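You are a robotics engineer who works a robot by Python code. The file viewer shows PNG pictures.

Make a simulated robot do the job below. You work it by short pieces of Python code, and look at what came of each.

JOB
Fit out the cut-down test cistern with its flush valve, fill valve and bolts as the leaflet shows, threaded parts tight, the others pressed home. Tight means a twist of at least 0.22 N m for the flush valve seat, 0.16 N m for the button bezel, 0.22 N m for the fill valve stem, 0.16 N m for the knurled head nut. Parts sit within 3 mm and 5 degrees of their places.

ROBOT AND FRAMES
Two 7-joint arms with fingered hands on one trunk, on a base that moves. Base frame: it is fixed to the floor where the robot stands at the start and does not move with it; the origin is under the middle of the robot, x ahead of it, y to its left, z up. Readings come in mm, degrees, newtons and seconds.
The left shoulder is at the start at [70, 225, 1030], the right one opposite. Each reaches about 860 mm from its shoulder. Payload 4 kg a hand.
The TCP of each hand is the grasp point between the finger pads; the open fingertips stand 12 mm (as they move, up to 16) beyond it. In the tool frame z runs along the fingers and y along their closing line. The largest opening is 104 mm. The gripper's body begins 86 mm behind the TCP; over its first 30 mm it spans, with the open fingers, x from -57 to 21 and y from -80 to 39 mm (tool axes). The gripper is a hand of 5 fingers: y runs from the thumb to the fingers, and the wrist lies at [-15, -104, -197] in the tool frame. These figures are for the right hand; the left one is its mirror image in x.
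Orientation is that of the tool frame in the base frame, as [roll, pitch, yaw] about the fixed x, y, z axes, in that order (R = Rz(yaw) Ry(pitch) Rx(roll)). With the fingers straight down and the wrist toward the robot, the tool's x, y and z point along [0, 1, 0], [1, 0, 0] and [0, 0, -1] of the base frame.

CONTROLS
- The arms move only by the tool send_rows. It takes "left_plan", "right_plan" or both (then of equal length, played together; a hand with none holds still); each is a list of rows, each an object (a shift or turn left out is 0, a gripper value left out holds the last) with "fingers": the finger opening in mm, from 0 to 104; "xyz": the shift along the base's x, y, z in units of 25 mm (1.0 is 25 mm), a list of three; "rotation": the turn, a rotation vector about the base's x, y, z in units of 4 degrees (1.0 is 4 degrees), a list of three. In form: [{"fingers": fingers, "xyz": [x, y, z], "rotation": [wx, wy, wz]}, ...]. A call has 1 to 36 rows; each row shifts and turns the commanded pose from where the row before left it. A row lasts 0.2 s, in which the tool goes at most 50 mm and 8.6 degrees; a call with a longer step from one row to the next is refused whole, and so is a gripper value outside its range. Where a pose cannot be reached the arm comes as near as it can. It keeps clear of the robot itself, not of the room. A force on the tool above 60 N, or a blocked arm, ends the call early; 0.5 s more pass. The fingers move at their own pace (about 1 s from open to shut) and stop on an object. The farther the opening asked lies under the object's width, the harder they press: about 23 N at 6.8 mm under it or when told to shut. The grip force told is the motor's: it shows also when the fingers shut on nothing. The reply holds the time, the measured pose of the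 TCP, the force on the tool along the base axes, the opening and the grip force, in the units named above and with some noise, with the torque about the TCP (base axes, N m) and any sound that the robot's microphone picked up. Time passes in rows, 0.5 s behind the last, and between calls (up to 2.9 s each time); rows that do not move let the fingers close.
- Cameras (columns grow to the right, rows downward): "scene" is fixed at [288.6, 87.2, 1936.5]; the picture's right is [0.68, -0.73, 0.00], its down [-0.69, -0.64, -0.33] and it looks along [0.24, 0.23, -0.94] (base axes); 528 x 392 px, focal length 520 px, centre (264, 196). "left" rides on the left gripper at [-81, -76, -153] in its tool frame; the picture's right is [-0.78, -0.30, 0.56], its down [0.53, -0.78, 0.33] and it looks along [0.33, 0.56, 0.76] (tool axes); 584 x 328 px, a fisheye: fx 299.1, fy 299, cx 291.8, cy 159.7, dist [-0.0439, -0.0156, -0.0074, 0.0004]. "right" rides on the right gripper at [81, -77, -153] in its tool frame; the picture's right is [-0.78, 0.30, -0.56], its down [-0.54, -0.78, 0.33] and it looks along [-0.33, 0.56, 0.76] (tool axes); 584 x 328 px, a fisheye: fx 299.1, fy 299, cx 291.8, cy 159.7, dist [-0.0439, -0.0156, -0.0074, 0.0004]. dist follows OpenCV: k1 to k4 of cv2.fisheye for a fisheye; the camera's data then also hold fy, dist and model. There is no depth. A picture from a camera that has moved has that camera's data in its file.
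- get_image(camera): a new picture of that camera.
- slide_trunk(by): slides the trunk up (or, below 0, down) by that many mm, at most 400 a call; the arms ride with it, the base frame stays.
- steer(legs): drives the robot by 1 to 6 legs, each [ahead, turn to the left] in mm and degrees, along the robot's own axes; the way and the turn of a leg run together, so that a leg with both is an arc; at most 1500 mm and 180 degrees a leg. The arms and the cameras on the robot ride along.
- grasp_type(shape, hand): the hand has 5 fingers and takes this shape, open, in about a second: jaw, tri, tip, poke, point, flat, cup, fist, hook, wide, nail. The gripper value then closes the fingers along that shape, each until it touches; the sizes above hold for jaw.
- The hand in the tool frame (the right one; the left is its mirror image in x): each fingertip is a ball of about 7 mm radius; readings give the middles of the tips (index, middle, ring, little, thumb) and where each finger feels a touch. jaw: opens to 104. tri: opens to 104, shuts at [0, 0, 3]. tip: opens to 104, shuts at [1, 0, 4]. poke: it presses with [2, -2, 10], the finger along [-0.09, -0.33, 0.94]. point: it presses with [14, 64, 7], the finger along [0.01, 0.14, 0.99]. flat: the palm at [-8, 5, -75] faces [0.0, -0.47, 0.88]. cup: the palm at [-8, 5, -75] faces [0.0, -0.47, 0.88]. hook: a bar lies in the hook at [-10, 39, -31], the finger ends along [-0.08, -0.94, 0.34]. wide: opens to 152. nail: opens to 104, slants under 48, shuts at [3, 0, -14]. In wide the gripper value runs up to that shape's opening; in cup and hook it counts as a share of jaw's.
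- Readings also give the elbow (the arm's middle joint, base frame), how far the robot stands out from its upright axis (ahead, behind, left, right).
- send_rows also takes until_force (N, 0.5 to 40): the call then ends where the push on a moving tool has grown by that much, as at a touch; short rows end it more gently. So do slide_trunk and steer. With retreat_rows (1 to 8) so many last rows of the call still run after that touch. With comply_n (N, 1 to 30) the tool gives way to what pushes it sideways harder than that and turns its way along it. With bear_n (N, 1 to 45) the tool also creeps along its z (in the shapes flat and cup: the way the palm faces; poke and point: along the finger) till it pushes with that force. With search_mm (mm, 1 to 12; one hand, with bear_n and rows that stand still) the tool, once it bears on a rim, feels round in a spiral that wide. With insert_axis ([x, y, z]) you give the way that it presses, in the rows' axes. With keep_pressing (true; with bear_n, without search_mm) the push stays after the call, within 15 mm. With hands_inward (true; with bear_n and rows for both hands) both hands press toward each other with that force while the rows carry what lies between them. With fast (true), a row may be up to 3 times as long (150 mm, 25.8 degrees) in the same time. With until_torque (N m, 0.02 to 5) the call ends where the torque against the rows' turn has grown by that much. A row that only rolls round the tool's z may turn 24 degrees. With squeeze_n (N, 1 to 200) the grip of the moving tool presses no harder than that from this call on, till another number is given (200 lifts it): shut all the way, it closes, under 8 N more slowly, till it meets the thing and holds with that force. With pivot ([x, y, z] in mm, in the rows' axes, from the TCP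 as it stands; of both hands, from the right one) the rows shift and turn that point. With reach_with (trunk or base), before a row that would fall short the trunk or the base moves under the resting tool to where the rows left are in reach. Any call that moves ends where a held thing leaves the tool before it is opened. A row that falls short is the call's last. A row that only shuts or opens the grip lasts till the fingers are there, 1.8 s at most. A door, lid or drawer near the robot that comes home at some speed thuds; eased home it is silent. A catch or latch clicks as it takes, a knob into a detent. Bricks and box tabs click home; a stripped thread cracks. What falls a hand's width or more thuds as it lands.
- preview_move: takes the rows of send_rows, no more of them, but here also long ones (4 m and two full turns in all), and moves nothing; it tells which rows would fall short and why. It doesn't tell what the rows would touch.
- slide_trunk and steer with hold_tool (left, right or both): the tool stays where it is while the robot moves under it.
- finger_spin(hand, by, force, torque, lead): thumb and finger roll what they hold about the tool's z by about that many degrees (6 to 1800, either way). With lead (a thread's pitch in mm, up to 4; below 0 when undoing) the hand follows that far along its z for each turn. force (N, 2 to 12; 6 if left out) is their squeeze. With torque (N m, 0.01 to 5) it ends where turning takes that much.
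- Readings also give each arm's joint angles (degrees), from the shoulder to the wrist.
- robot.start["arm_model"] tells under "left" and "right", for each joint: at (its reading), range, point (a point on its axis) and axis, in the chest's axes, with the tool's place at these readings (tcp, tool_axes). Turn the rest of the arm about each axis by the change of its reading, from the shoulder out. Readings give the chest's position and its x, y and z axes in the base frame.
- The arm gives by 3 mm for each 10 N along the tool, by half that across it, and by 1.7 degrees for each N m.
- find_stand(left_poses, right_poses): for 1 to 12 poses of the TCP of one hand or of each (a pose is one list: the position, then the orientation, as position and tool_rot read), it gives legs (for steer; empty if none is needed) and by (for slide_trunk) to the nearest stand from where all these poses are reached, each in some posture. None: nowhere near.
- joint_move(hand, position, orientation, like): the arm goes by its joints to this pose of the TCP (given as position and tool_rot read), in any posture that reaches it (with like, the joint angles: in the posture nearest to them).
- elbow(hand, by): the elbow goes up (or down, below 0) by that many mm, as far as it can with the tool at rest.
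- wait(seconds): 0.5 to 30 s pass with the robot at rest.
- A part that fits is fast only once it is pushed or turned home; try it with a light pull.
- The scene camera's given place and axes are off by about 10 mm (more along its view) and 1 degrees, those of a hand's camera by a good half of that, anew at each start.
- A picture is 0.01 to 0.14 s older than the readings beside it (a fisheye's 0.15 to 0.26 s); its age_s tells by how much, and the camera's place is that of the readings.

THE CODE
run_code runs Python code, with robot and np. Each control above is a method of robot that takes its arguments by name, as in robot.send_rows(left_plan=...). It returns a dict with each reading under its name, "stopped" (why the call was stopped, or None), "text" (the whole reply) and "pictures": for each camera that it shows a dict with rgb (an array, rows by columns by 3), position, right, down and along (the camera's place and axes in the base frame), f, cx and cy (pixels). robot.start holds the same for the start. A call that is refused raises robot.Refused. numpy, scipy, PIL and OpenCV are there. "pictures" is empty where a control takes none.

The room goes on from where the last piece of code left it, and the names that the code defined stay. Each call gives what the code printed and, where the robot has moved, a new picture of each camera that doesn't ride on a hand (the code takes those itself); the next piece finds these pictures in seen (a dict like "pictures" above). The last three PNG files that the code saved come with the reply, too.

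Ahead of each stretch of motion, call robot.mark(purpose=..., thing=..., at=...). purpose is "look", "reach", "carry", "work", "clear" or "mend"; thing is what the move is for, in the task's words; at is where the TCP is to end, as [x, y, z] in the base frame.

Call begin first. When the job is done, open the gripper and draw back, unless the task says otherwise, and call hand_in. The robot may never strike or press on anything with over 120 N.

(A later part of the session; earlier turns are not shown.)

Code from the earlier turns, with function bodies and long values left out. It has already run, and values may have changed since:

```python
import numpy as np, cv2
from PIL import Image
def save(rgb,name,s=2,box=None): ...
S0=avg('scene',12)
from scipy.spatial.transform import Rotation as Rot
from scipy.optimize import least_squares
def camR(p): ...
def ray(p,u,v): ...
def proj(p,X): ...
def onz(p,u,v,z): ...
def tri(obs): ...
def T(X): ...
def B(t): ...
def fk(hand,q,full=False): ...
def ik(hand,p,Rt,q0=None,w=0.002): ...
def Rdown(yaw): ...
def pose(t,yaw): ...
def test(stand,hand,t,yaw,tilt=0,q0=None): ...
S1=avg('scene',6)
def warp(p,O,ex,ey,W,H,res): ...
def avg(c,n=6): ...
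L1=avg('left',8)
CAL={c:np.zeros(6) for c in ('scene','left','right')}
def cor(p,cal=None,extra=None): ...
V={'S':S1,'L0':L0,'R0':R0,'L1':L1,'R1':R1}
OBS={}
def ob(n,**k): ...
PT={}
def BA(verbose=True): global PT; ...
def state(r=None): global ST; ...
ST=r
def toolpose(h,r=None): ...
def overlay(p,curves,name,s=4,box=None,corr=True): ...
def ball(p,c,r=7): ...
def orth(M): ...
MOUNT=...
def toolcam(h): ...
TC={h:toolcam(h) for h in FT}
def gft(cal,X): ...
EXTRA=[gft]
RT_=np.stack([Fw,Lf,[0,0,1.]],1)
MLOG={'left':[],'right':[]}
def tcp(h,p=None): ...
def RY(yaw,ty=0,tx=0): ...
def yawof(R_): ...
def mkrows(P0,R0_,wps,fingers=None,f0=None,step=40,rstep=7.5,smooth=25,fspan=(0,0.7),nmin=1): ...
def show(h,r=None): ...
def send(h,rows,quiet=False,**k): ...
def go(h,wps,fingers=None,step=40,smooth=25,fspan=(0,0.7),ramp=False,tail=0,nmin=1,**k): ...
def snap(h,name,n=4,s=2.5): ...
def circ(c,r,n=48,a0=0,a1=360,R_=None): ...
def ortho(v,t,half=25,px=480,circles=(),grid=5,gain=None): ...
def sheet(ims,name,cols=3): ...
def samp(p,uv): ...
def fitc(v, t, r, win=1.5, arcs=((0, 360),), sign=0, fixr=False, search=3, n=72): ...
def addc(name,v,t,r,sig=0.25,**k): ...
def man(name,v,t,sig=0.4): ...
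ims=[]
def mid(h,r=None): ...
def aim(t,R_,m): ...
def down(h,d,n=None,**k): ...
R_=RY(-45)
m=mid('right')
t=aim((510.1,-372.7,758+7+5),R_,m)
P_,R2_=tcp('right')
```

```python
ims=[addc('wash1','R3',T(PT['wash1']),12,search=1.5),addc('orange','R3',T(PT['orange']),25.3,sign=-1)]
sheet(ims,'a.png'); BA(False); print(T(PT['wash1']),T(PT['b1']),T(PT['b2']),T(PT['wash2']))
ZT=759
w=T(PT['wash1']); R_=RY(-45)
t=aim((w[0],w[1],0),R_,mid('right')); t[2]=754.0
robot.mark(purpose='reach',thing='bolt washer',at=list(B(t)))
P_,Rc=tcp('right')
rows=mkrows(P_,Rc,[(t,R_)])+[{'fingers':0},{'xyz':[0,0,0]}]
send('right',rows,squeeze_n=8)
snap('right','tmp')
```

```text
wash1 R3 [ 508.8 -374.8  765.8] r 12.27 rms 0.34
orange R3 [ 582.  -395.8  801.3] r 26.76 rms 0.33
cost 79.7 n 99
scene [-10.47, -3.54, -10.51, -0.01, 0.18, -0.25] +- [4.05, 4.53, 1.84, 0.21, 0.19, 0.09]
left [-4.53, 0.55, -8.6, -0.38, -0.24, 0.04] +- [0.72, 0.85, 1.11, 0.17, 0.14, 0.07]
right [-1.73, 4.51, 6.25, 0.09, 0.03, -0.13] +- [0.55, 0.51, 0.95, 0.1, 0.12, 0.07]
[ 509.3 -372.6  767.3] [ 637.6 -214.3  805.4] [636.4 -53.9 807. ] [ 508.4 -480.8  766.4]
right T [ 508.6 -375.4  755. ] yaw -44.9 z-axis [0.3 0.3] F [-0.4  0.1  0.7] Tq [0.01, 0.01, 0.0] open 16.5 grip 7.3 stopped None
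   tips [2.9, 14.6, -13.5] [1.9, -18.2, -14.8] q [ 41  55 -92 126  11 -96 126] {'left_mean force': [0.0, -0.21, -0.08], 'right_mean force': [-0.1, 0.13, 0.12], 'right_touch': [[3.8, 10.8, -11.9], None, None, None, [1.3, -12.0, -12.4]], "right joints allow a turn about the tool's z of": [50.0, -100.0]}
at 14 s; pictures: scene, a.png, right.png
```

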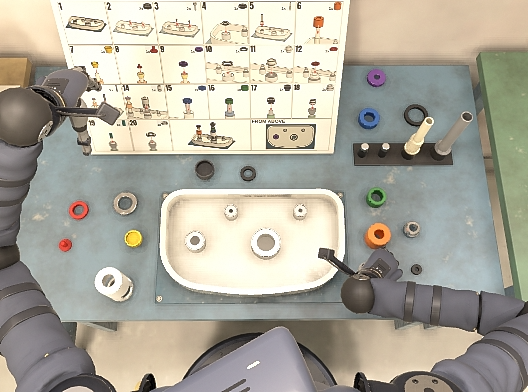

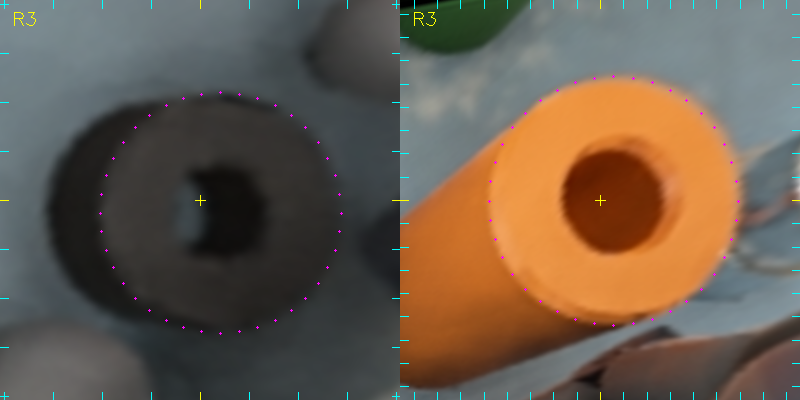

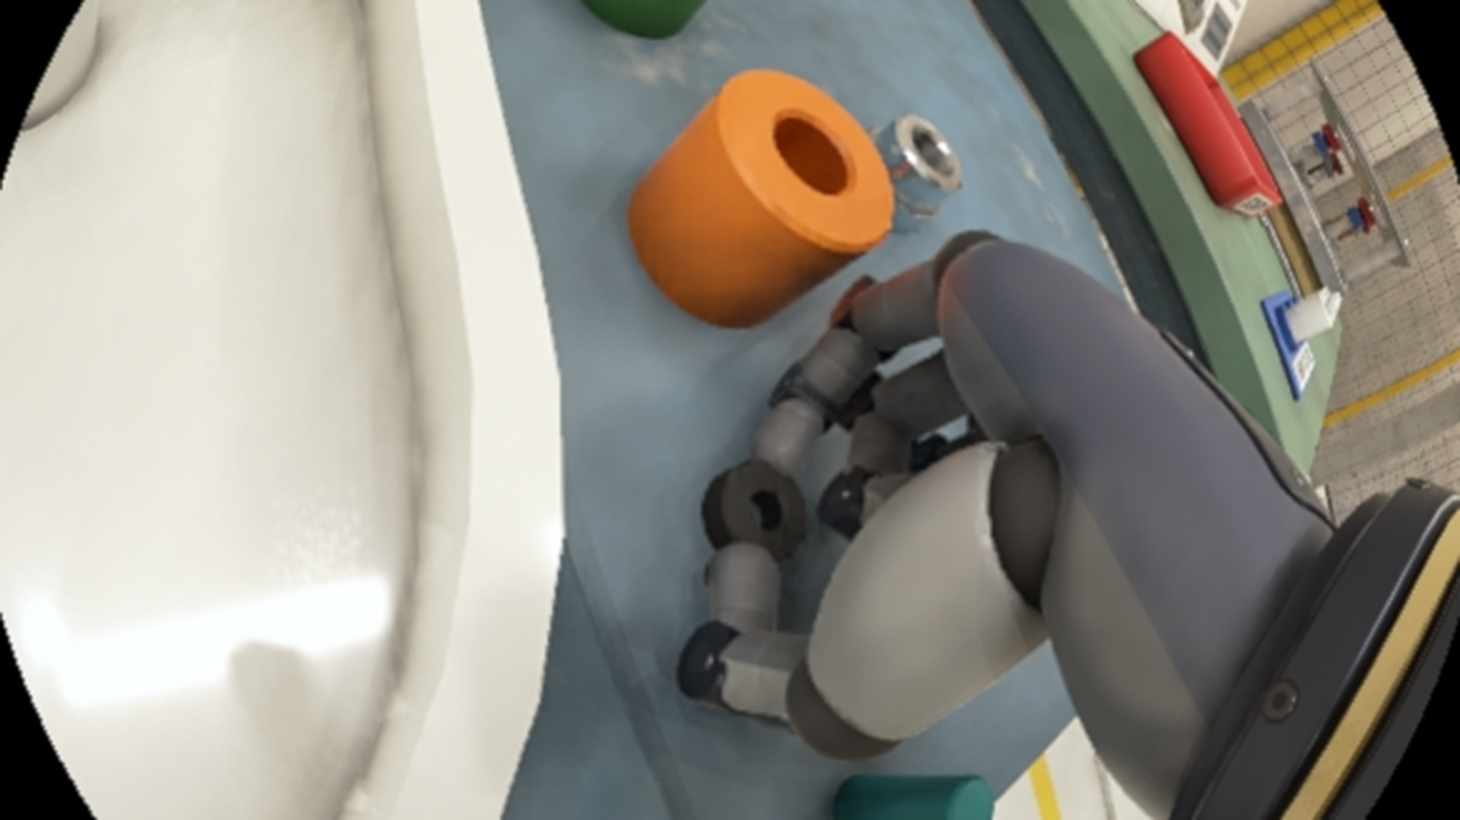

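```python
V['R4']=V.pop('tmp')
robot.mark(purpose='carry',thing='bolt washer',at=list(B([637,-216,822])))
send('right',[{'xyz':[0,0,6/25]},{'xyz':[0,0,10/25]}])
if ST['right_opening']>12:
    R_=RY(0); t=aim((637.6,-214.3,806+18),R_,(2.5,-0.6,-4))
    go('right',[((510,-372,850),-40),(t+[-10,-12,30],R_),(t,R_)],step=35)
    snap('right','R5')
```

```text
right T [ 508.5 -374.8  769.6] yaw -44.9 z-axis [0.3 0.3] F [ 0.6  0.5 -0.4] Tq [0.0, -0.01, 0.0] open 16.4 grip 7.9 stopped None
   tips [2.9, 14.6, -13.5] [1.9, -18.2, -14.8] q [ 42  56 -90 129  13 -98 125] {'right_touch': [[3.9, 10.9, -12.1], None, None, None, [1.4, -11.7, -11.0]], "right joints allow a turn about the tool's z of": [50.0, -90.0]}
right T [ 639.3 -214.6  820.2] yaw -0.2 z-axis [-0.1 -0.3] F [0.8 0.3 0. ] Tq [0.05, -0.02, 0.02] open 16.4 grip 8.1 stopped None
   tips [2.9, 14.6, -13.5] [1.9, -18.2, -14.8] q [ 59  38 -88 114  24 -78  84] {'right_touch': [[3.9, 11.4, -12.7], None, None, None, [0.5, -11.8, -12.8]], "right joints allow a turn about the tool's z of": [100.0, -60.0]}
at 17 s; pictures: scene, right.png
```

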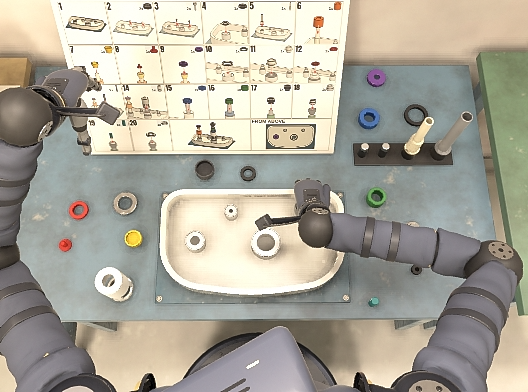

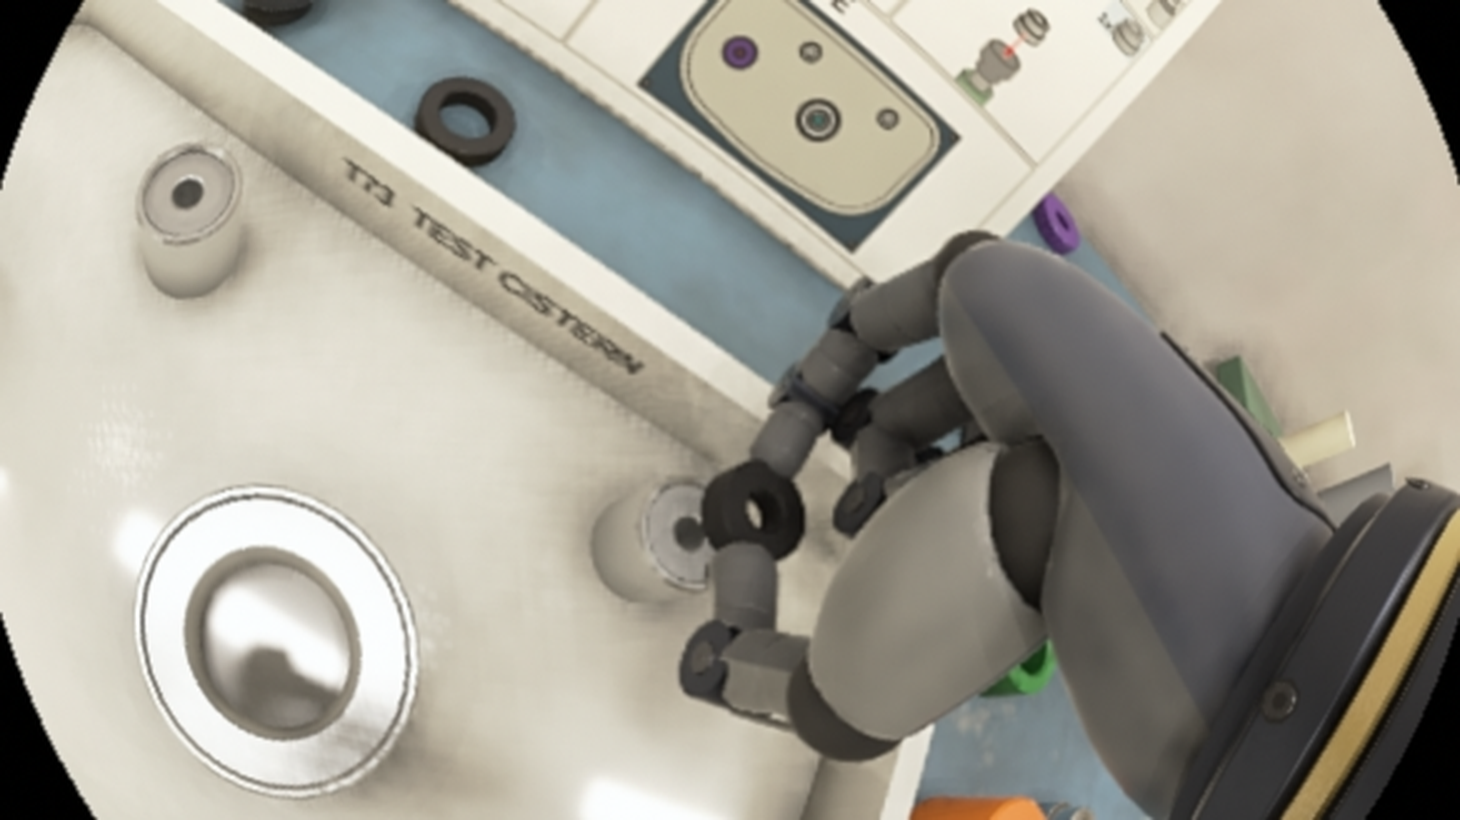

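```python
ims=[addc('b2','R5',T(PT['b2']),4.4,sign=1,search=2),addc('b1','R5',T(PT['b1']),4.4,sign=1,search=2,arcs=[(-20,200)],fixr=True),addc('bossC','R5',T(PT['bossC']),20.3,sign=1,search=2),addc('wash3','R5',T(PT['wash3']),18.3)]
for v in ('S','L0','L1'): ims.append(addc('bossC',v,T(PT['bossC']),20.3,sign=1,search=2))
for v in ('S','R1','L1'): ims.append(addc('bossL',v,T(PT['bossL']),11,sign=1,search=2))
sheet(ims,'a.png',4)
del OBS['orange']['R3']
BA(False)
for n in ('b1','b2','bossC','bossL','wash1','wash2','wash3'): print(n,T(PT[n]))
P_,Rc=tcp('right'); c=T(P_+Rc@[2.5,-0.6,-12.3]); print(c)
t2,r2,e=fitc('R5',c,12,search=1.5); print(t2,r2,e)
sheet([ortho('R5',c,22,circles=[(*t2,r2),(t2[0],t2[1],t2[2]-8,12)],gain=(0,140)),ortho('R5',T(PT['b1']),22),ortho('R5',T(PT['b2']),22),ortho('R5',T(PT['bossC']),45)],'b.png',2)
```

```text
b2 R5 [636.6 -54.2 807. ] r 4.41 rms 0.07
b1 R5 [ 637.2 -209.9  805.4] r 4.40 rms 0.11
bossC R5 [ 563.6 -131.6  803.7] r 20.55 rms 0.09
wash3 R5 [742.1 -91.4 769.7] r 18.42 rms 0.24
bossC S [ 562.4 -134.7  803.7] r 20.21 rms 0.34
bossC L0 [ 562.5 -133.6  803.7] r 20.81 rms 0.19
bossC L1 [ 561.4 -135.2  803.7] r 20.67 rms 0.34
bossL S [566.5  25.5 806.4] r 10.81 rms 0.41
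bossL R1 [566.4  26.  806.4] r 11.05 rms 0.23
bossL L1 [566.2  25.9 806.4] r 10.87 rms 0.22
cost 126.4 n 105
scene [-12.26, -2.98, -13.97, 0.04, 0.2, -0.34] +- [3.83, 4.34, 1.75, 0.2, 0.18, 0.09]
left [-3.52, 0.64, -8.37, -0.44, -0.49, 0.02] +- [0.7, 0.76, 0.93, 0.14, 0.12, 0.07]
right [-1.19, 5.77, 6.32, 0.37, -0.05, -0.17] +- [0.47, 0.42, 0.81, 0.09, 0.1, 0.06]
b1 [ 639.2 -213.   801.8]
b2 [638.  -52.7 802.9]
bossC [ 563.2 -133.   801.3]
bossL [566.8  27.3 803.9]
wash1 [ 509.  -371.8  768.6]
wash2 [ 509.3 -480.5  766.1]
wash3 [748.2 -90.5 763.7]
[ 638.8 -212.   832.4]
[ 639.5 -214.7  832.4] 12.067038802671556 0.23468529488390463
at 17 s; pictures: a.png, b.png
```

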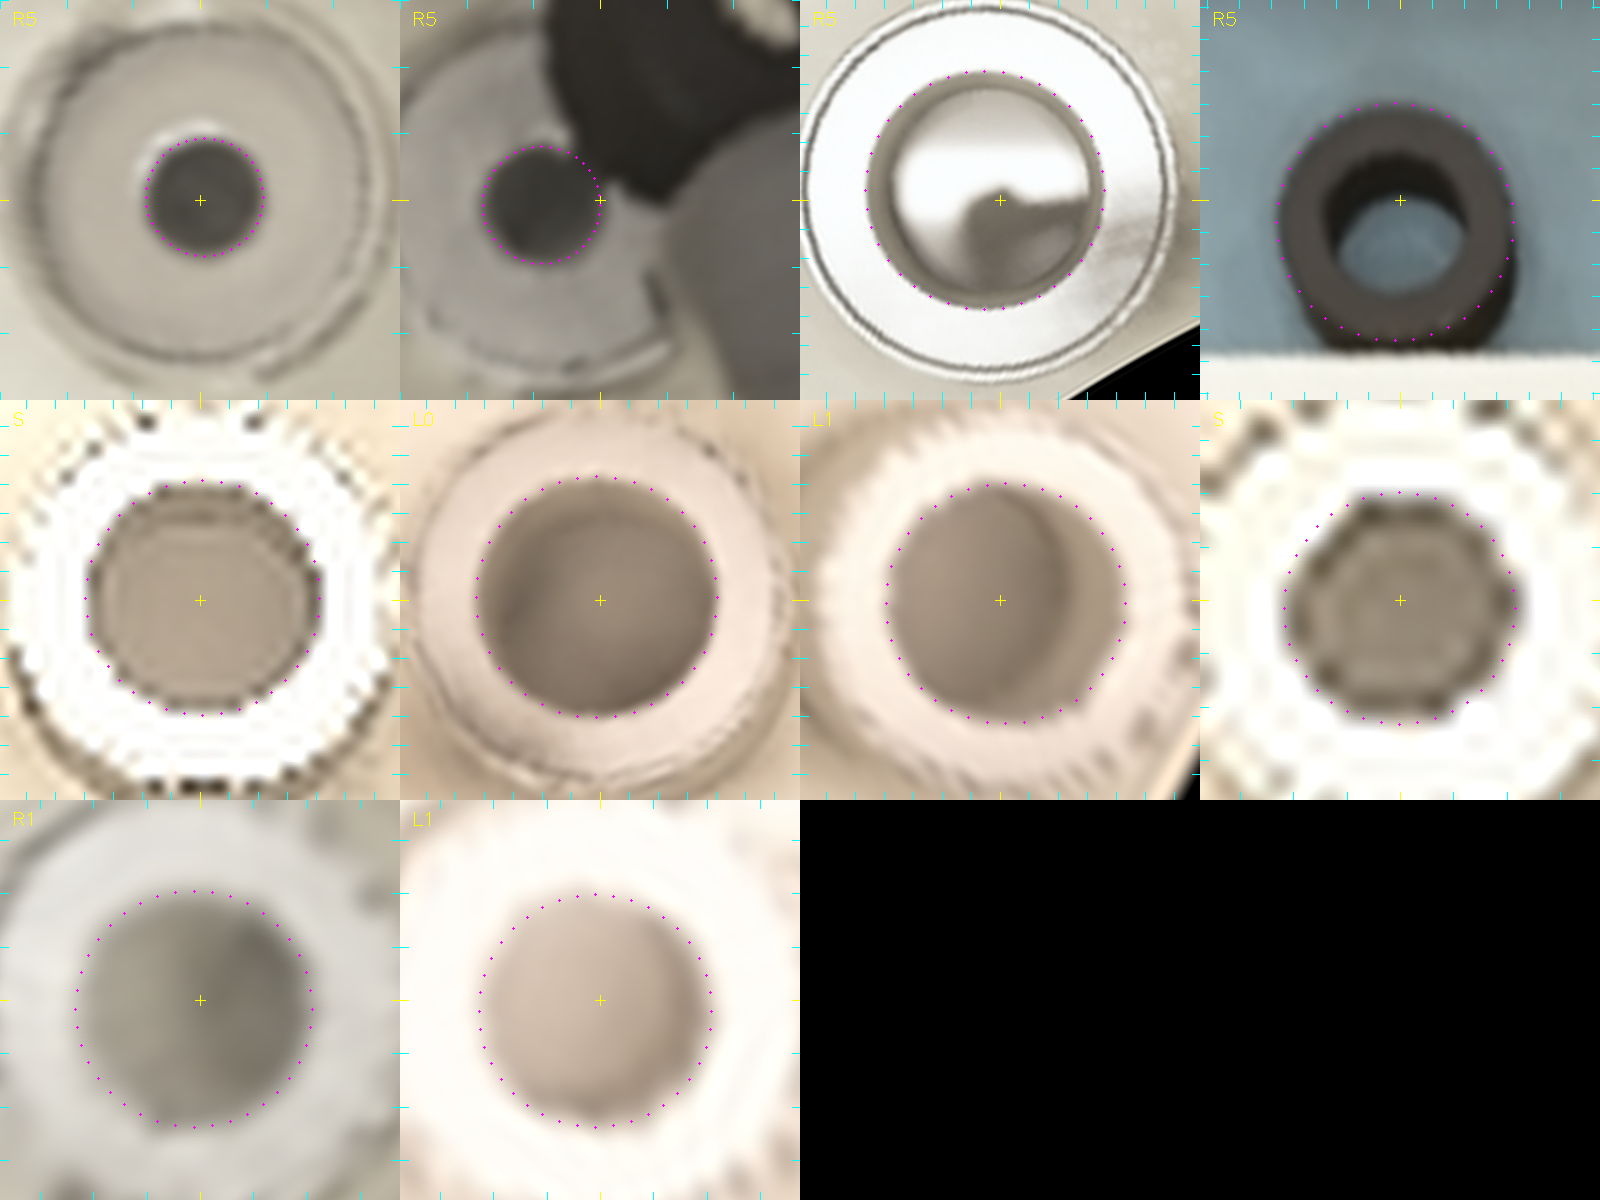

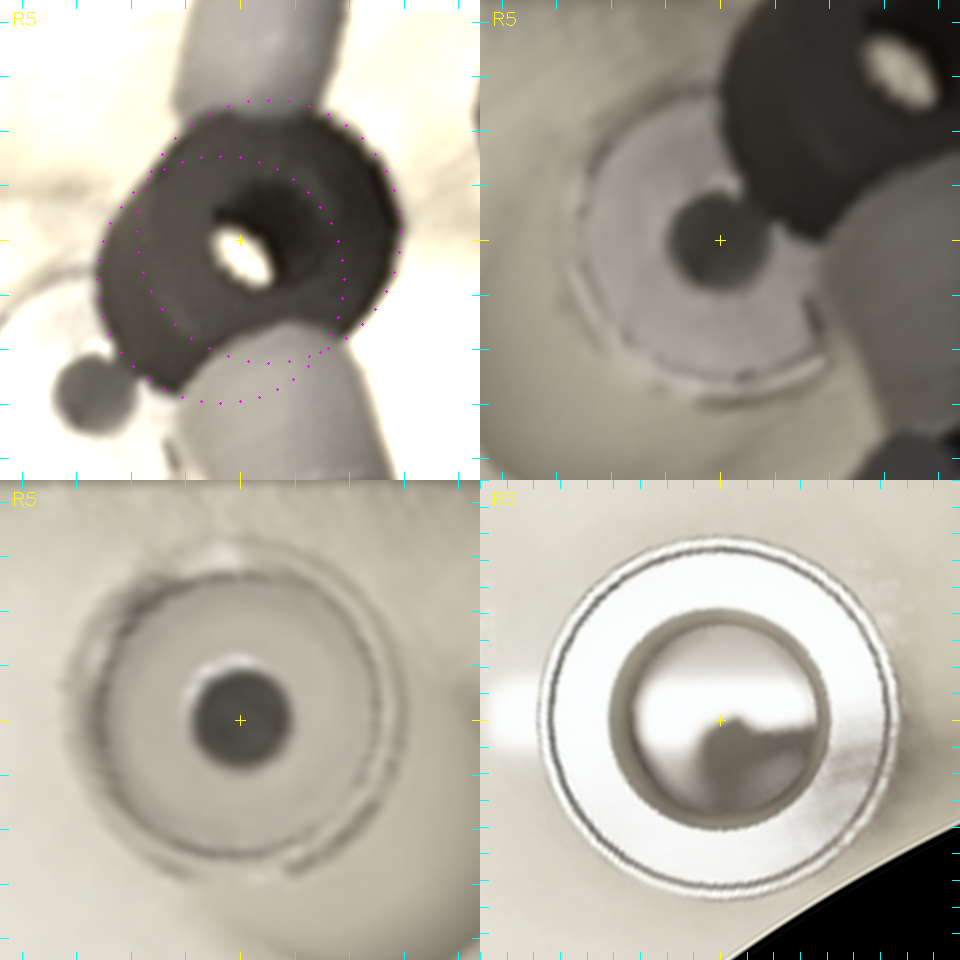

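```python
def crop(v,box,s=10,gain=None,curves=()):
    p=dict(V[v] if isinstance(v,str) else v)
    if gain: p['rgb']=np.clip((p['rgb'].astype(float)-gain[0])/(gain[1]-gain[0])*255,0,255).astype(np.uint8)
    return overlay(p,curves,None,s,box)
sheet([crop(v,(275,178,330,233),9,(0,130)) for v in ('R3','R4','R5')],'a.png')
print(np.array([m[0] for m in MLOG['right']]))
print(np.round([np.degrees(Rot.from_matrix(MOUNT['right'][1].T@orth(m[1])).as_rotvec()) for m in MLOG['right']],2).tolist())
for v in V:
    if 'extra' in V[v]: print(v,np.round(V[v]['extra'],2).tolist())
for v in V: V[v]['nz']=4
BA()
for v in V:
    if 'extra' in V[v]: print(v,np.round(V[v]['extra'],2).tolist())
```

```text
[[  81.5  -76.5 -152.3]
 [  81.3  -76.9 -151.9]
 [  80.5  -77.3 -152.2]
 [  79.4  -77.  -153.5]
 [  80.8  -76.8 -151. ]
 [  80.7  -77.2 -154.1]]
[[0.14, -0.21, 0.09], [-0.1, -0.06, -0.02], [0.05, -0.0, -0.03], [0.29, -0.12, 0.04], [0.12, -0.01, 0.02], [0.08, -0.2, 0.03]]
L0 [0.36, 0.02, -0.15, -0.0, 0.08, -0.01]
R0 [-0.1, -0.08, -0.1, 0.02, -0.02, 0.0]
L1 [-0.22, 0.08, 0.11, -0.01, -0.07, 0.01]
R1 [-0.02, -0.03, 0.11, -0.02, 0.01, 0.04]
R2 [0.14, 0.18, 0.07, -0.01, 0.02, -0.03]
R3 [-0.46, -0.27, 0.06, 0.02, -0.03, 0.0]
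R5 [0.54, 0.18, -0.16, 0.0, 0.04, -0.02]
cost 63.5 n 105
scene [-10.2, -3.47, -13.89, 0.02, 0.14, -0.19] +- [4.05, 4.43, 2.78, 0.21, 0.19, 0.14]
left [-4.7, 0.99, -6.8, -0.29, -0.31, 0.03] +- [0.84, 0.96, 1.31, 0.22, 0.18, 0.15]
right [-1.46, 5.13, 7.25, 0.18, -0.01, -0.13] +- [0.79, 0.72, 1.23, 0.18, 0.2, 0.15]
wash1 [ 509.6 -372.4  766.8] +- [1.3 1.  2. ] {'S': 0.1, 'L0': 0.3, 'R0': 0.0, 'R2': 0.0, 'R3': 0.0}
wash2 [ 508.5 -480.5  766.3] +- [1.9 1.3 2.5] {'S': 0.1, 'L0': 0.1, 'R0': 0.1}
teal [ 432.7 -373.7  795.8] +- [1.1 1.1 1.7] {'S': 1.0, 'L0': 0.2, 'R0': 0.2, 'R2': 0.0}
screwFR [ 443.8 -314.9  768.2] +- [1.2 1.1 2.4] {'S': 0.2, 'L0': 0.1, 'R0': 0.1}
orange [ 582.  -393.6  800.3] +- [1.5 0.9 1.9] {'S': 0.1, 'L0': 0.3, 'R1': 0.2, 'R2': 0.1}
green [ 680.4 -399.5  782.8] +- [1.8 0.9 2.1] {'L0': 0.2, 'R1': 0.2, 'R2': 0.0, 'S0': 0.4}
blue [ 902.3 -402.1  765.5] +- [4.1 1.6 4.8] {'S': 0.6, 'L0': 1.0, 'R1': 0.4}
purple [1017.7 -429.1  767. ] +- [4.6 2.1 4.6] {'S': 0.1, 'L0': 0.1}
b1 [ 639.  -214.2  801.7] +- [1.2 0.7 1.7] {'S': 0.3, 'L0': 0.2, 'R1': 0.3, 'L1': 0.5, 'R2': 0.1, 'R5': 0.1}
b2 [638.9 -53.1 801.1] +- [1.1 1.  2.1] {'S': 0.3, 'L0': 0.4, 'R1': 0.1, 'L1': 0.1, 'R5': 0.2}
bossC [ 563.2 -133.9  800.5] +- [1.  0.7 2.2] {'S': 0.1, 'L0': 0.1, 'R1': 0.5, 'L1': 0.0, 'R5': 0.0}
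bossL [568.   27.4 801.4] +- [1.1 1.1 2.5] {'S': 0.1, 'R1': 0.0, 'L1': 0.1}
bolt1 [ 801.7 -375.9  801.5] +- [2.6 1.1 3.1] {'S': 0.3, 'L0': 0.2, 'R1': 0.1, 'L1': 0.1}
bolt2 [ 800.9 -426.5  802.9] +- [3.2 1.1 3.6] {'S': 0.3, 'L0': 0.2, 'R1': 0.4}
leafBR [ 804.3 -304.8  757.9] +- [2.5 1.1 3.4] {'S': 0.4, 'L0': 0.3, 'R1': 0.6, 'L1': 0.9}
leafBL [806.1 303.9 749.9] +- [1.9 4.  5.9] {'S': 0.2, 'R1': 0.1, 'L1': 0.2}
wash3 [749.3 -91.5 762.1] +- [1.5 1.1 2.3] {'S': 0.1, 'R1': 0.2, 'L1': 0.2, 'R5': 0.1}
gasket [ 908.4 -521.4  763.1] +- [4.3 1.5 4.3] {'S': 0.5, 'L0': 0.2, 'R1': 0.2}
red [654.5 312.6 765. ] +- [2.  3.8 8. ] {'S': 0.1, 'L1': 0.1}
bezel [672.  203.  763.2] +- [1.6 2.3 4.5] {'S': 0.4, 'R1': 0.3, 'L1': 0.3}
yellow [580.3 172.5 782.9] +- [1.5 1.9 5.7] {'S': 0.2, 'L1': 0.1}
L0 [0.93, 0.12, -0.13, -0.04, 0.13, -0.03]
R0 [-0.35, -0.16, -0.39, 0.05, -0.07, 0.01]
L1 [-0.59, 0.01, -0.26, -0.0, -0.11, 0.01]
R1 [-0.06, -0.15, 0.96, -0.08, 0.03, 0.13]
R2 [-0.05, 0.17, 0.45, 0.01, 0.05, -0.04]
R3 [-1.14, -0.45, 0.12, 0.03, -0.09, 0.01]
R5 [1.46, 0.87, -1.06, 0.02, 0.11, -0.1]
at 17 s; pictures: a.png
```

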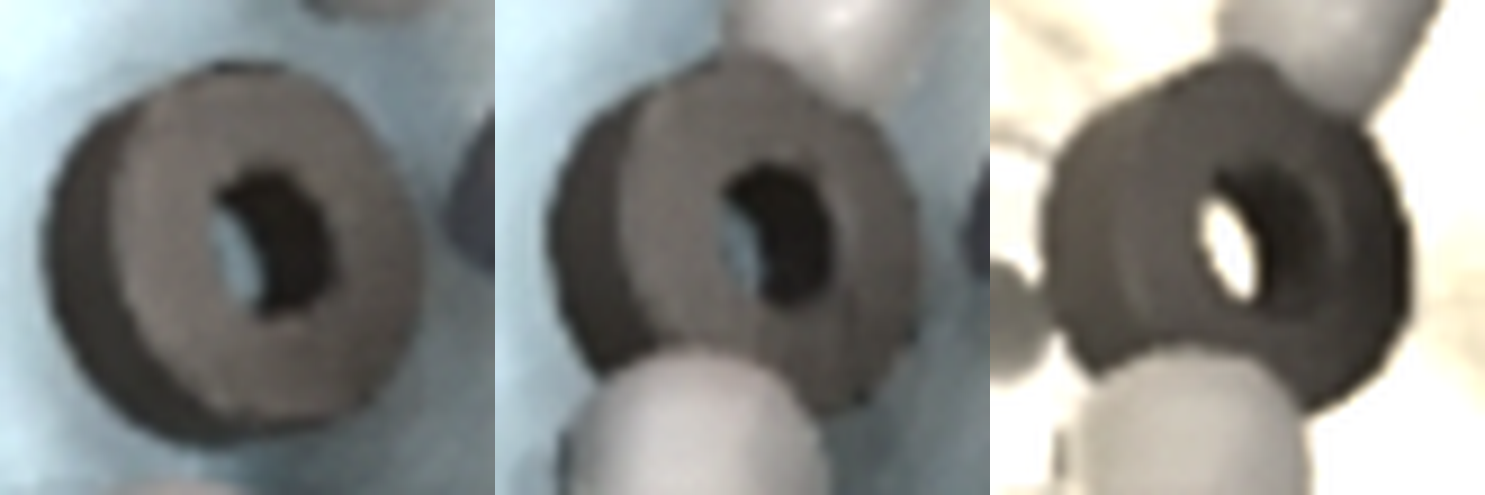

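```python
p=avg('left',4)
np.set_printoptions(precision=2)
print(p['position']-L1['position'],np.degrees(Rot.from_matrix(camR(L1).T@camR(p)).as_rotvec()))
def shift(a,b,box):
    A=cv2.cvtColor(a['rgb'],cv2.COLOR_RGB2GRAY).astype(np.float32)[box[1]:box[3],box[0]:box[2]]; Bm=cv2.cvtColor(b['rgb'],cv2.COLOR_RGB2GRAY).astype(np.float32)[box[1]:box[3],box[0]:box[2]]
    w=np.eye(2,3,dtype=np.float32); cv2.findTransformECC(A,Bm,w,cv2.MOTION_TRANSLATION); return w[:,2]
print(shift(L1,p,(300,30,420,200)),shift(L1,p,(350,230,460,320)))
s=avg('scene',4); print(shift(S0,S1,(130,0,330,130)),shift(S1,s,(130,0,330,130)))
print(ST['left_position'],tcp('left')[0], ST['right_position'],tcp('right')[0])
for h in ('left','right'):
    q=ST[h+'_joint angles']; P_,R_=fk(h,q); A=np.array(ST['chest axes']).T; print(h,np.array(ST['chest position'])+A@P_)
```

```text
[ 0.5 -0.3  0.1] [-0.   -0.02  0.02]
[ 0.31 -0.16] [ 0.33 -0.11]
[ 0.02 -0.  ] [-0. -0.]
[387.6, 590.7, 1166.4] [ 387.6   589.93 1165.85] [612.3, 283.7, 819.2] [611.95 283.38 820.15]
left [ 386.86  589.49 1165.67]
right [612.47 281.74 819.68]
at 17 s; pictures: none, as the robot has not moved
```

```python
def cor(p,cal=None,extra=None):
    c=CAL[p['cam']] if cal is None else cal
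    if extra is None: extra=p.get('extra',np.zeros(6))
    k=c[6:] if len(c)>6 else np.zeros(4)
    c=c[:6]+extra
    q=dict(p); M=camR(p); q['position']=p['position']+M@c[:3]
    M=M@Rot.from_rotvec(np.radians(c[3:])).as_matrix()
    q['right'],q['down'],q['along']=M[:,0],M[:,1],M[:,2]
    q['f']=p['f']*(1+k[0]/100); q['cx']=p['cx']+k[1]; q['cy']=p['cy']+k[2]
    if 'fy' in p: q['fy']=p['fy']*(1+k[0]/100); q['dist']=p['dist']+np.array([k[3]/100,0,0,0])
    return q
for c in CAL: CAL[c]=np.r_[CAL[c][:6],np.zeros(4)]
IP=np.array([1.,2,2,1])
def BA(verbose=True,names_=None):
    names=[n for n in OBS if len(OBS[n])>=2]; vs=[v for v in V if V[v]['cam']!='scene' and any(v in OBS[n] for n in names)]
    X0=[PT[n] if n in PT else tri([(cor(V[v]),o[0],o[1]) for v,o in OBS[n].items()])[0] for n in names]
    x0=np.r_[CAL['scene'],CAL['left'],CAL['right'],np.ravel([V[v].get('extra',np.zeros(6)) for v in vs]),np.ravel(X0)]
    byv={v:[(i,OBS[n][v]) for i,n in enumerate(names) if v in OBS[n]] for v in V}
    byv={v:(np.array([i for i,_ in l]),np.array([o for _,o in l])) for v,l in byv.items() if l}
    def un(x): return {'scene':x[:10],'left':x[10:20],'right':x[20:30]},{v:x[30+6*i:36+6*i] for i,v in enumerate(vs)},x[30+6*len(vs):].reshape(-1,3)
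    def f(x,det=False):
        cal,ex,X=un(x); res=[]; D={}
        for v,(ii,o) in byv.items():
            q=cor(V[v],cal[V[v]['cam']],ex.get(v,np.zeros(6)))
            e=proj(q,X[ii])-o[:,:2]
            if det: D[v]={names[i]:np.round(ee,2) for i,ee in zip(ii,e)}
            e=e/o[:,2:3]; e=e/(1+(e/2.5)**2)**.25; res.append(e.ravel())
        if det: return D
        res.append(cal['scene']/np.r_[6,6,10,.7,.7,.7,IP])
        for c in ('left','right'): res.append(cal[c]/np.r_[3.5,3.5,5,.45,.45,.45,IP])
        for v in vs: res.append(ex[v]/np.array([.25,.25,.25,.04,.04,.04])/V[v].get('nz',NZ))
        for g in EXTRA: res.append(np.ravel(g(cal,dict(zip(names,X)))))
        return np.concatenate(res)
    s=least_squares(f,x0,x_scale='jac',max_nfev=15)
    cal,ex,X=un(s.x); cov=np.sqrt(np.diag(np.linalg.inv(s.jac.T@s.jac))); sc,_,sX=un(cov)
    for c in cal: CAL[c]=cal[c].copy()
    for v in vs: V[v]['extra']=ex[v].copy()
    PT.update(dict(zip(names,X)))
    D=f(s.x,True)
    print('cost',round(2*s.cost,1),'n',len(s.fun)-len(s.x))
    for c in cal: print(c,np.round(cal[c],2).tolist(),'+-' if verbose else '',np.round(sc[c],2).tolist() if verbose else '')
    for n,x,sx in zip(names,X,sX):
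        if (verbose and names_ is None) or (names_ and n in names_): print(n,T(x),'+-',sx,{v:round(float(np.linalg.norm(D[v][n])),1) for v in OBS[n]})
np.set_printoptions(precision=1)
for v in V: V[v].pop('nz',None)
NZ=1
BA(True,['b1','b2','bossC','wash1'])
for v in V:
    if 'extra' in V[v]: print(v,np.round(V[v]['extra'],2).tolist())
```

```text
cost 117.0 n 105
scene [-11.16, -2.68, -5.97, 0.04, 0.39, -0.36, -0.63, 2.2, 0.09, -0.0] +- [4.23, 4.47, 7.64, 0.27, 0.24, 0.09, 0.63, 1.77, 1.85, 1.0]
left [-3.78, 0.51, -9.42, -0.44, -0.09, 0.02, 0.35, 1.71, -0.09, -0.18] +- [0.96, 0.83, 2.08, 0.22, 0.26, 0.09, 0.56, 1.31, 1.14, 0.31]
right [-1.05, 5.93, 5.94, 0.19, -0.06, -0.24, 0.01, 0.18, 1.18, 0.25] +- [0.56, 0.44, 1.47, 0.24, 0.26, 0.08, 0.35, 1.28, 1.19, 0.25]
wash1 [ 508.9 -371.7  768.8] +- [0.8 0.6 1.2] {'S': 0.4, 'L0': 1.0, 'R0': 0.3, 'R2': 0.8, 'R3': 0.4}
b1 [ 639.2 -213.1  801.4] +- [1.  0.4 1.5] {'S': 0.4, 'L0': 0.6, 'R1': 0.6, 'L1': 0.5, 'R2': 0.3, 'R5': 0.3}
b2 [638.  -52.6 802.9] +- [0.8 0.7 1.4] {'S': 0.2, 'L0': 0.6, 'R1': 0.3, 'L1': 0.1, 'R5': 0.2}
bossC [ 563.2 -132.9  800.9] +- [0.7 0.5 1.8] {'S': 0.3, 'L0': 0.1, 'R1': 0.7, 'L1': 0.2, 'R5': 0.2}
L0 [0.35, 0.04, -0.14, -0.01, 0.07, -0.01]
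R0 [-0.07, -0.1, -0.09, 0.02, -0.02, 0.01]
L1 [-0.19, 0.05, 0.1, -0.01, -0.06, 0.01]
R1 [-0.01, 0.0, 0.06, -0.02, 0.01, 0.02]
R2 [0.15, 0.21, 0.07, -0.01, 0.02, -0.03]
R3 [-0.47, -0.26, 0.06, 0.02, -0.03, 0.0]
R5 [0.49, 0.11, -0.12, 0.0, 0.04, -0.01]
at 17 s; pictures: none, as the robot has not moved
```

```python
IP=np.array([.02,.05,.05,.02]); NZ=4
for c in CAL: CAL[c][6:]=0
BA(False,['b1','b2','bossC','wash1','wash2'])
def toolv(v):
    # tool pose consistent with the corrected camera of view v
    p=V[v] if isinstance(v,str) else v; q=cor(p); m=cor(TC[p['cam']]); R_=camR(q)@camR(m).T
    return q['position']-R_@m['position'],R_
P_,Rc=toolv('R5'); c=T(P_+Rc@[2.5,-0.6,-12.5])
t2,r2,e=fitc('R5',c,12,search=3); print('washer',t2,r2,e,'in tool',Rc.T@(B(t2)-P_))
def rel(h,d,rot=None,n=None,step=20,tail=0,fingers=None,**k):
    d=B(np.array(d,float)); n=n or max(1,int(np.ceil(np.linalg.norm(d)/step)))
    rows=[{'xyz':(d/n/25).tolist()} for i in range(n)]
    if rot is not None:
        for r_ in rows: r_['rotation']=(RT_@np.array(rot,float)/n/4).tolist()
    if fingers is not None: rows[0]['fingers']=fingers
    return send(h,rows+[{'xyz':[0,0,0]} for i in range(tail)],**k)
b=T(PT['b1']); d=np.r_[b[:2]-t2[:2],(b[2]+7)-(t2[2]-8.5)]; print(d)
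robot.mark(purpose='carry',thing='bolt washer',at=list(P_+B(d)))
rel('right',d,step=10)
snap('right','R6',s=0)
P_,Rc=toolv('R6'); c=T(P_+Rc@[1,0,-12.5]); t2,r2,e=fitc('R6',c,12,search=3); print('washer',t2,r2,e)
Image.fromarray(crop('R6',(250,160,340,250),11,None,[circ(PT['b1']+[0,0,3],12.7),circ(PT['b1']+[0,0,3],15.3),circ(B(t2),12),circ(B(t2-[0,0,8.5]),12)])).save('a.png')
```

```text
cost 63.5 n 105
scene [-10.18, -3.47, -13.89, 0.02, 0.14, -0.19, -0.0, 0.0, -0.0, -0.0]  
left [-4.69, 0.99, -6.79, -0.29, -0.31, 0.03, -0.0, -0.0, -0.0, -0.0]  
right [-1.46, 5.13, 7.25, 0.18, -0.01, -0.13, 0.0, -0.0, 0.0, 0.0]  
wash1 [ 509.6 -372.4  766.8] +- [1.3 1.  2. ] {'S': 0.1, 'L0': 0.3, 'R0': 0.0, 'R2': 0.0, 'R3': 0.0}
wash2 [ 508.5 -480.5  766.3] +- [1.9 1.3 2.5] {'S': 0.1, 'L0': 0.1, 'R0': 0.1}
b1 [ 639.  -214.2  801.7] +- [1.2 0.7 1.7] {'S': 0.3, 'L0': 0.2, 'R1': 0.3, 'L1': 0.5, 'R2': 0.1, 'R5': 0.1}
b2 [638.9 -53.1 801.1] +- [1.1 1.  2.1] {'S': 0.3, 'L0': 0.4, 'R1': 0.1, 'L1': 0.1, 'R5': 0.2}
bossC [ 563.2 -133.9  800.5] +- [1.  0.7 2.2] {'S': 0.1, 'L0': 0.1, 'R1': 0.5, 'L1': 0.0, 'R5': 0.0}
washer [ 638.6 -214.9  834.2] 11.961537380715553 0.23248890628508093 in tool [  1.   -0.1 -12.5]
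[  0.4   0.7 -17. ]
right T [ 637.9 -215.1  803.5] yaw -0.3 z-axis [ 0.  -0.2] F [-0.5 -0.1  1.1] Tq [-0.04, 0.01, -0.01] open 16.1 grip 8.1 stopped None
   tips [2.9, 14.6, -13.5] [1.9, -18.2, -14.8] q [ 58  37 -90 112  22 -76  85] {'right_touch': [[3.4, 10.9, -11.4], None, None, None, [1.1, -12.2, -12.2]], "right joints allow a turn about the tool's z of": [100.0, -60.0]}
washer [ 637.8 -214.1  816. ] 11.982006568401744 0.26466696507671633
at 18 s; pictures: scene, a.png
```

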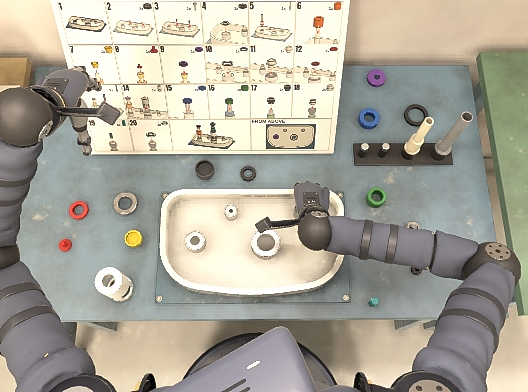

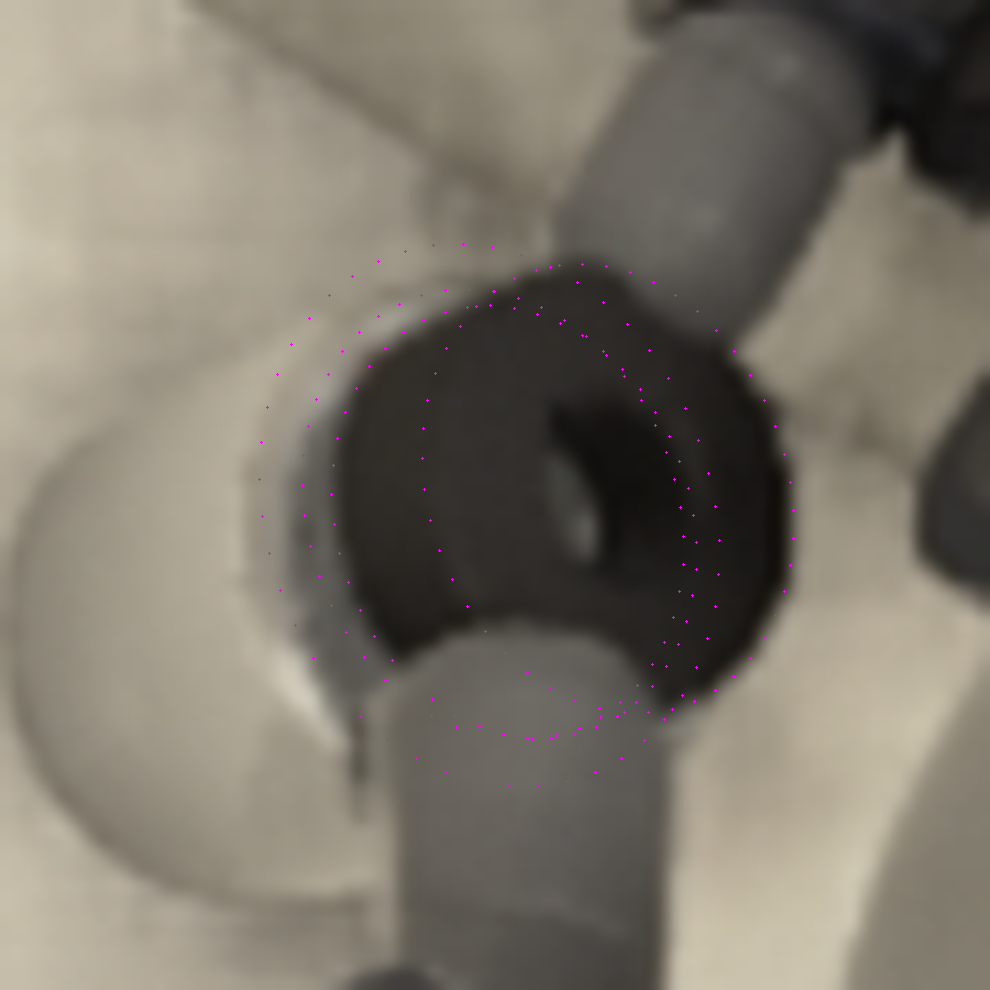

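```python
def reg(v,items,show_=False):
    ims=[]
    for n in items:
        rr,k=FEAT[n]; ims.append(addc(n,v,T(PT[n]),rr,**k))
    if show_: sheet(ims,'reg.png',4)
FEAT={'b1':(4.45,dict(sign=1,search=3)),'b2':(4.45,dict(sign=1,search=3)),'bossC':(20.7,dict(sign=1,search=3)),'bossL':(11,dict(sign=1,search=3)),'wash3':(18.4,dict(search=3))}
reg('R6',['b2','bossC'])
BA(False,['b1','b2','bossC'])
P_,Rc=toolv('R6'); c=T(P_+Rc@[1,0,-12.5]); t2,r2,e=fitc('R6',c,12,search=3); print('washer',t2,r2,e,Rc.T@(B(t2)-P_))
Image.fromarray(crop('R6',(250,160,340,250),11,None,[circ(PT['b1']+[0,0,1.5],12.9),circ(PT['b1']+[0,0,1.5],15.6),circ(B(t2),12),circ(B(t2-[0,0,8]),12)])).save('a.png')
```

```text
b2 R6 [637.5 -53.5 801.1] r 4.63 rms 0.09
bossC R6 [ 560.9 -134.8  800.5] r 21.23 rms 0.08
cost 68.6 n 109
scene [-9.88, -3.76, -13.13, -0.01, 0.14, -0.21, -0.0, 0.0, -0.0, 0.0]  
left [-4.74, 0.77, -6.89, -0.34, -0.28, 0.02, -0.0, -0.0, -0.0, -0.0]  
right [-1.33, 5.02, 7.49, 0.16, -0.03, -0.17, 0.0, 0.0, 0.0, 0.0]  
b1 [ 638.5 -214.5  802.2] +- [1.1 0.6 1.6] {'S': 0.2, 'L0': 0.2, 'R1': 0.3, 'L1': 0.5, 'R2': 0.1, 'R5': 0.1}
b2 [638.3 -53.5 801.7] +- [1.  0.9 1.8] {'S': 0.3, 'L0': 0.4, 'R1': 0.1, 'L1': 0.1, 'R5': 0.1, 'R6': 0.1}
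bossC [ 562.6 -134.2  801.5] +- [0.9 0.7 2. ] {'S': 0.1, 'L0': 0.0, 'R1': 0.5, 'L1': 0.1, 'R5': 0.1, 'R6': 0.1}
washer [ 639.5 -213.3  815.4] 11.963022556993032 0.26714494022164054 [  1.   -0.  -12.5]
at 18 s; pictures: a.png
```

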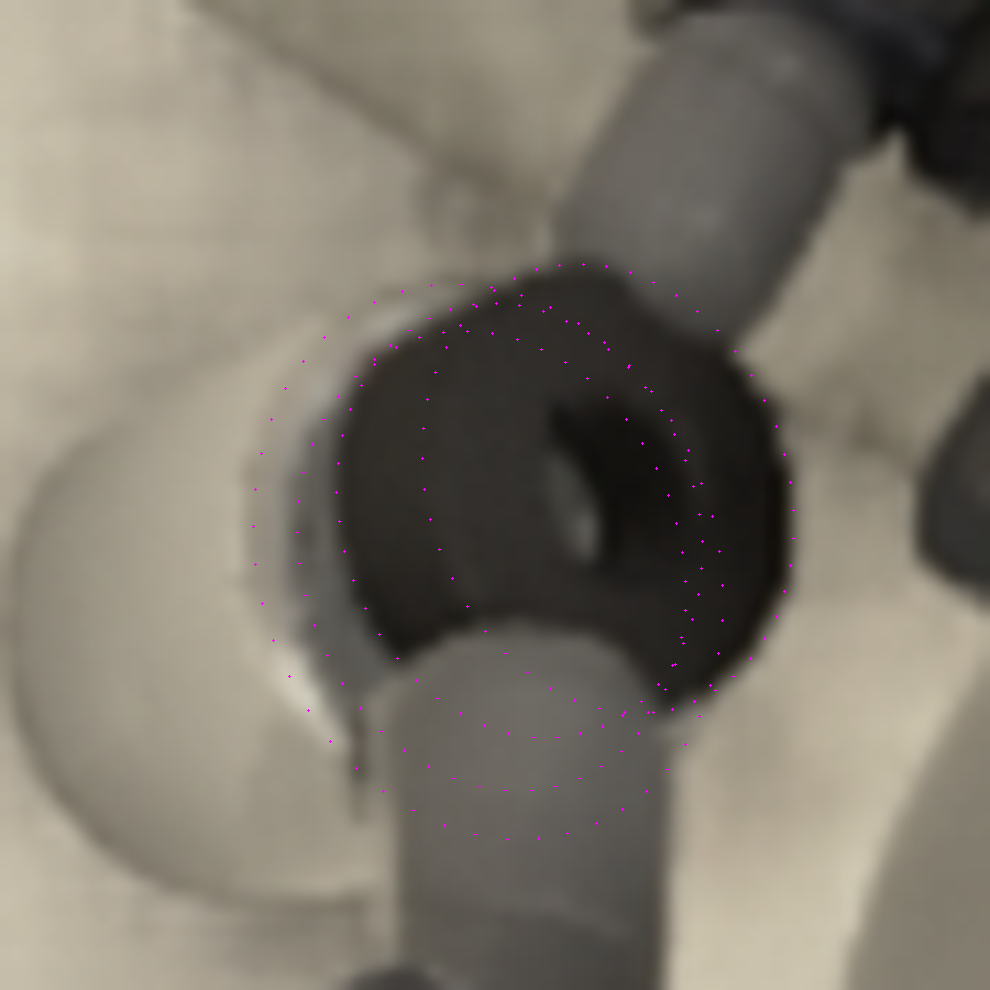

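```python
def vrows(ds): return [{'xyz':(B(np.array(d,float))/25).tolist()} for d in ds]
robot.mark(purpose='work',thing='bolt washer',at=list(B([637,-216,797])))
send('right',vrows([(-1,-1.2,-1.5)]+[(0,0,-1.5)]*6),until_force=5)
snap('right','R7',s=0); reg('R7',['b2','bossC']); BA(False,['b1'])
P_,Rc=toolv('R7'); c=T(P_+Rc@[1,0,-12.5]); t2,r2,e=fitc('R7',c,12,search=3); print('washer',t2,r2,e,Rc.T@(B(t2)-P_))
Image.fromarray(crop('R7',(250,160,340,250),11,None,[circ(PT['b1']+[0,0,1.5],15.6),circ(PT['b1']+[0,0,8],12)])).save('a.png')
```

```text
right T [ 639.2 -217.2  803. ] yaw -0.3 z-axis [ 0.  -0.2] F [0.5 0.1 0.9] Tq [-0.04, -0.01, 0.02] open 16.0 grip 7.5 stopped stopped in row 4 (right hand): the force on the tool changed by as much as was asked; the commanded pose now lies on the row's line, as far along as the tool got
   tips [2.9, 14.6, -13.5] [3.0, -17.8, -14.0] q [ 58  38 -90 112  22 -76  85] {'right_touch': [[3.9, 11.0, -11.3], None, None, None, [1.5, -12.0, -11.5]], "right joints allow a turn about the tool's z of": [100.0, -60.0], 'stopped in row 4 (right hand)': "the force on the tool changed by as much as was asked; the commanded pose now lies on the row's line, as far along as the tool got"}
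b2 R7 [639.8 -53.7 801.7] r 4.65 rms 0.10
bossC R7 [ 562.7 -136.   801.5] r 21.44 rms 0.08
cost 75.9 n 113
scene [-10.01, -3.75, -12.22, -0.01, 0.16, -0.19, -0.0, 0.0, -0.0, 0.0]  
left [-4.71, 0.79, -7.12, -0.33, -0.28, 0.03, -0.0, -0.0, -0.0, -0.0]  
right [-1.47, 4.93, 7.25, 0.15, -0.01, -0.14, 0.0, 0.0, 0.0, -0.0]  
b1 [ 638.3 -214.6  803.1] +- [1.1 0.6 1.6] {'S': 0.2, 'L0': 0.2, 'R1': 0.3, 'L1': 0.5, 'R2': 0.0, 'R5': 0.1}
washer [ 638.9 -214.6  813.6] 12.024091816583349 0.30657129404870403 [  1.1  -0.1 -12.5]
at 19 s; pictures: scene, a.png
```

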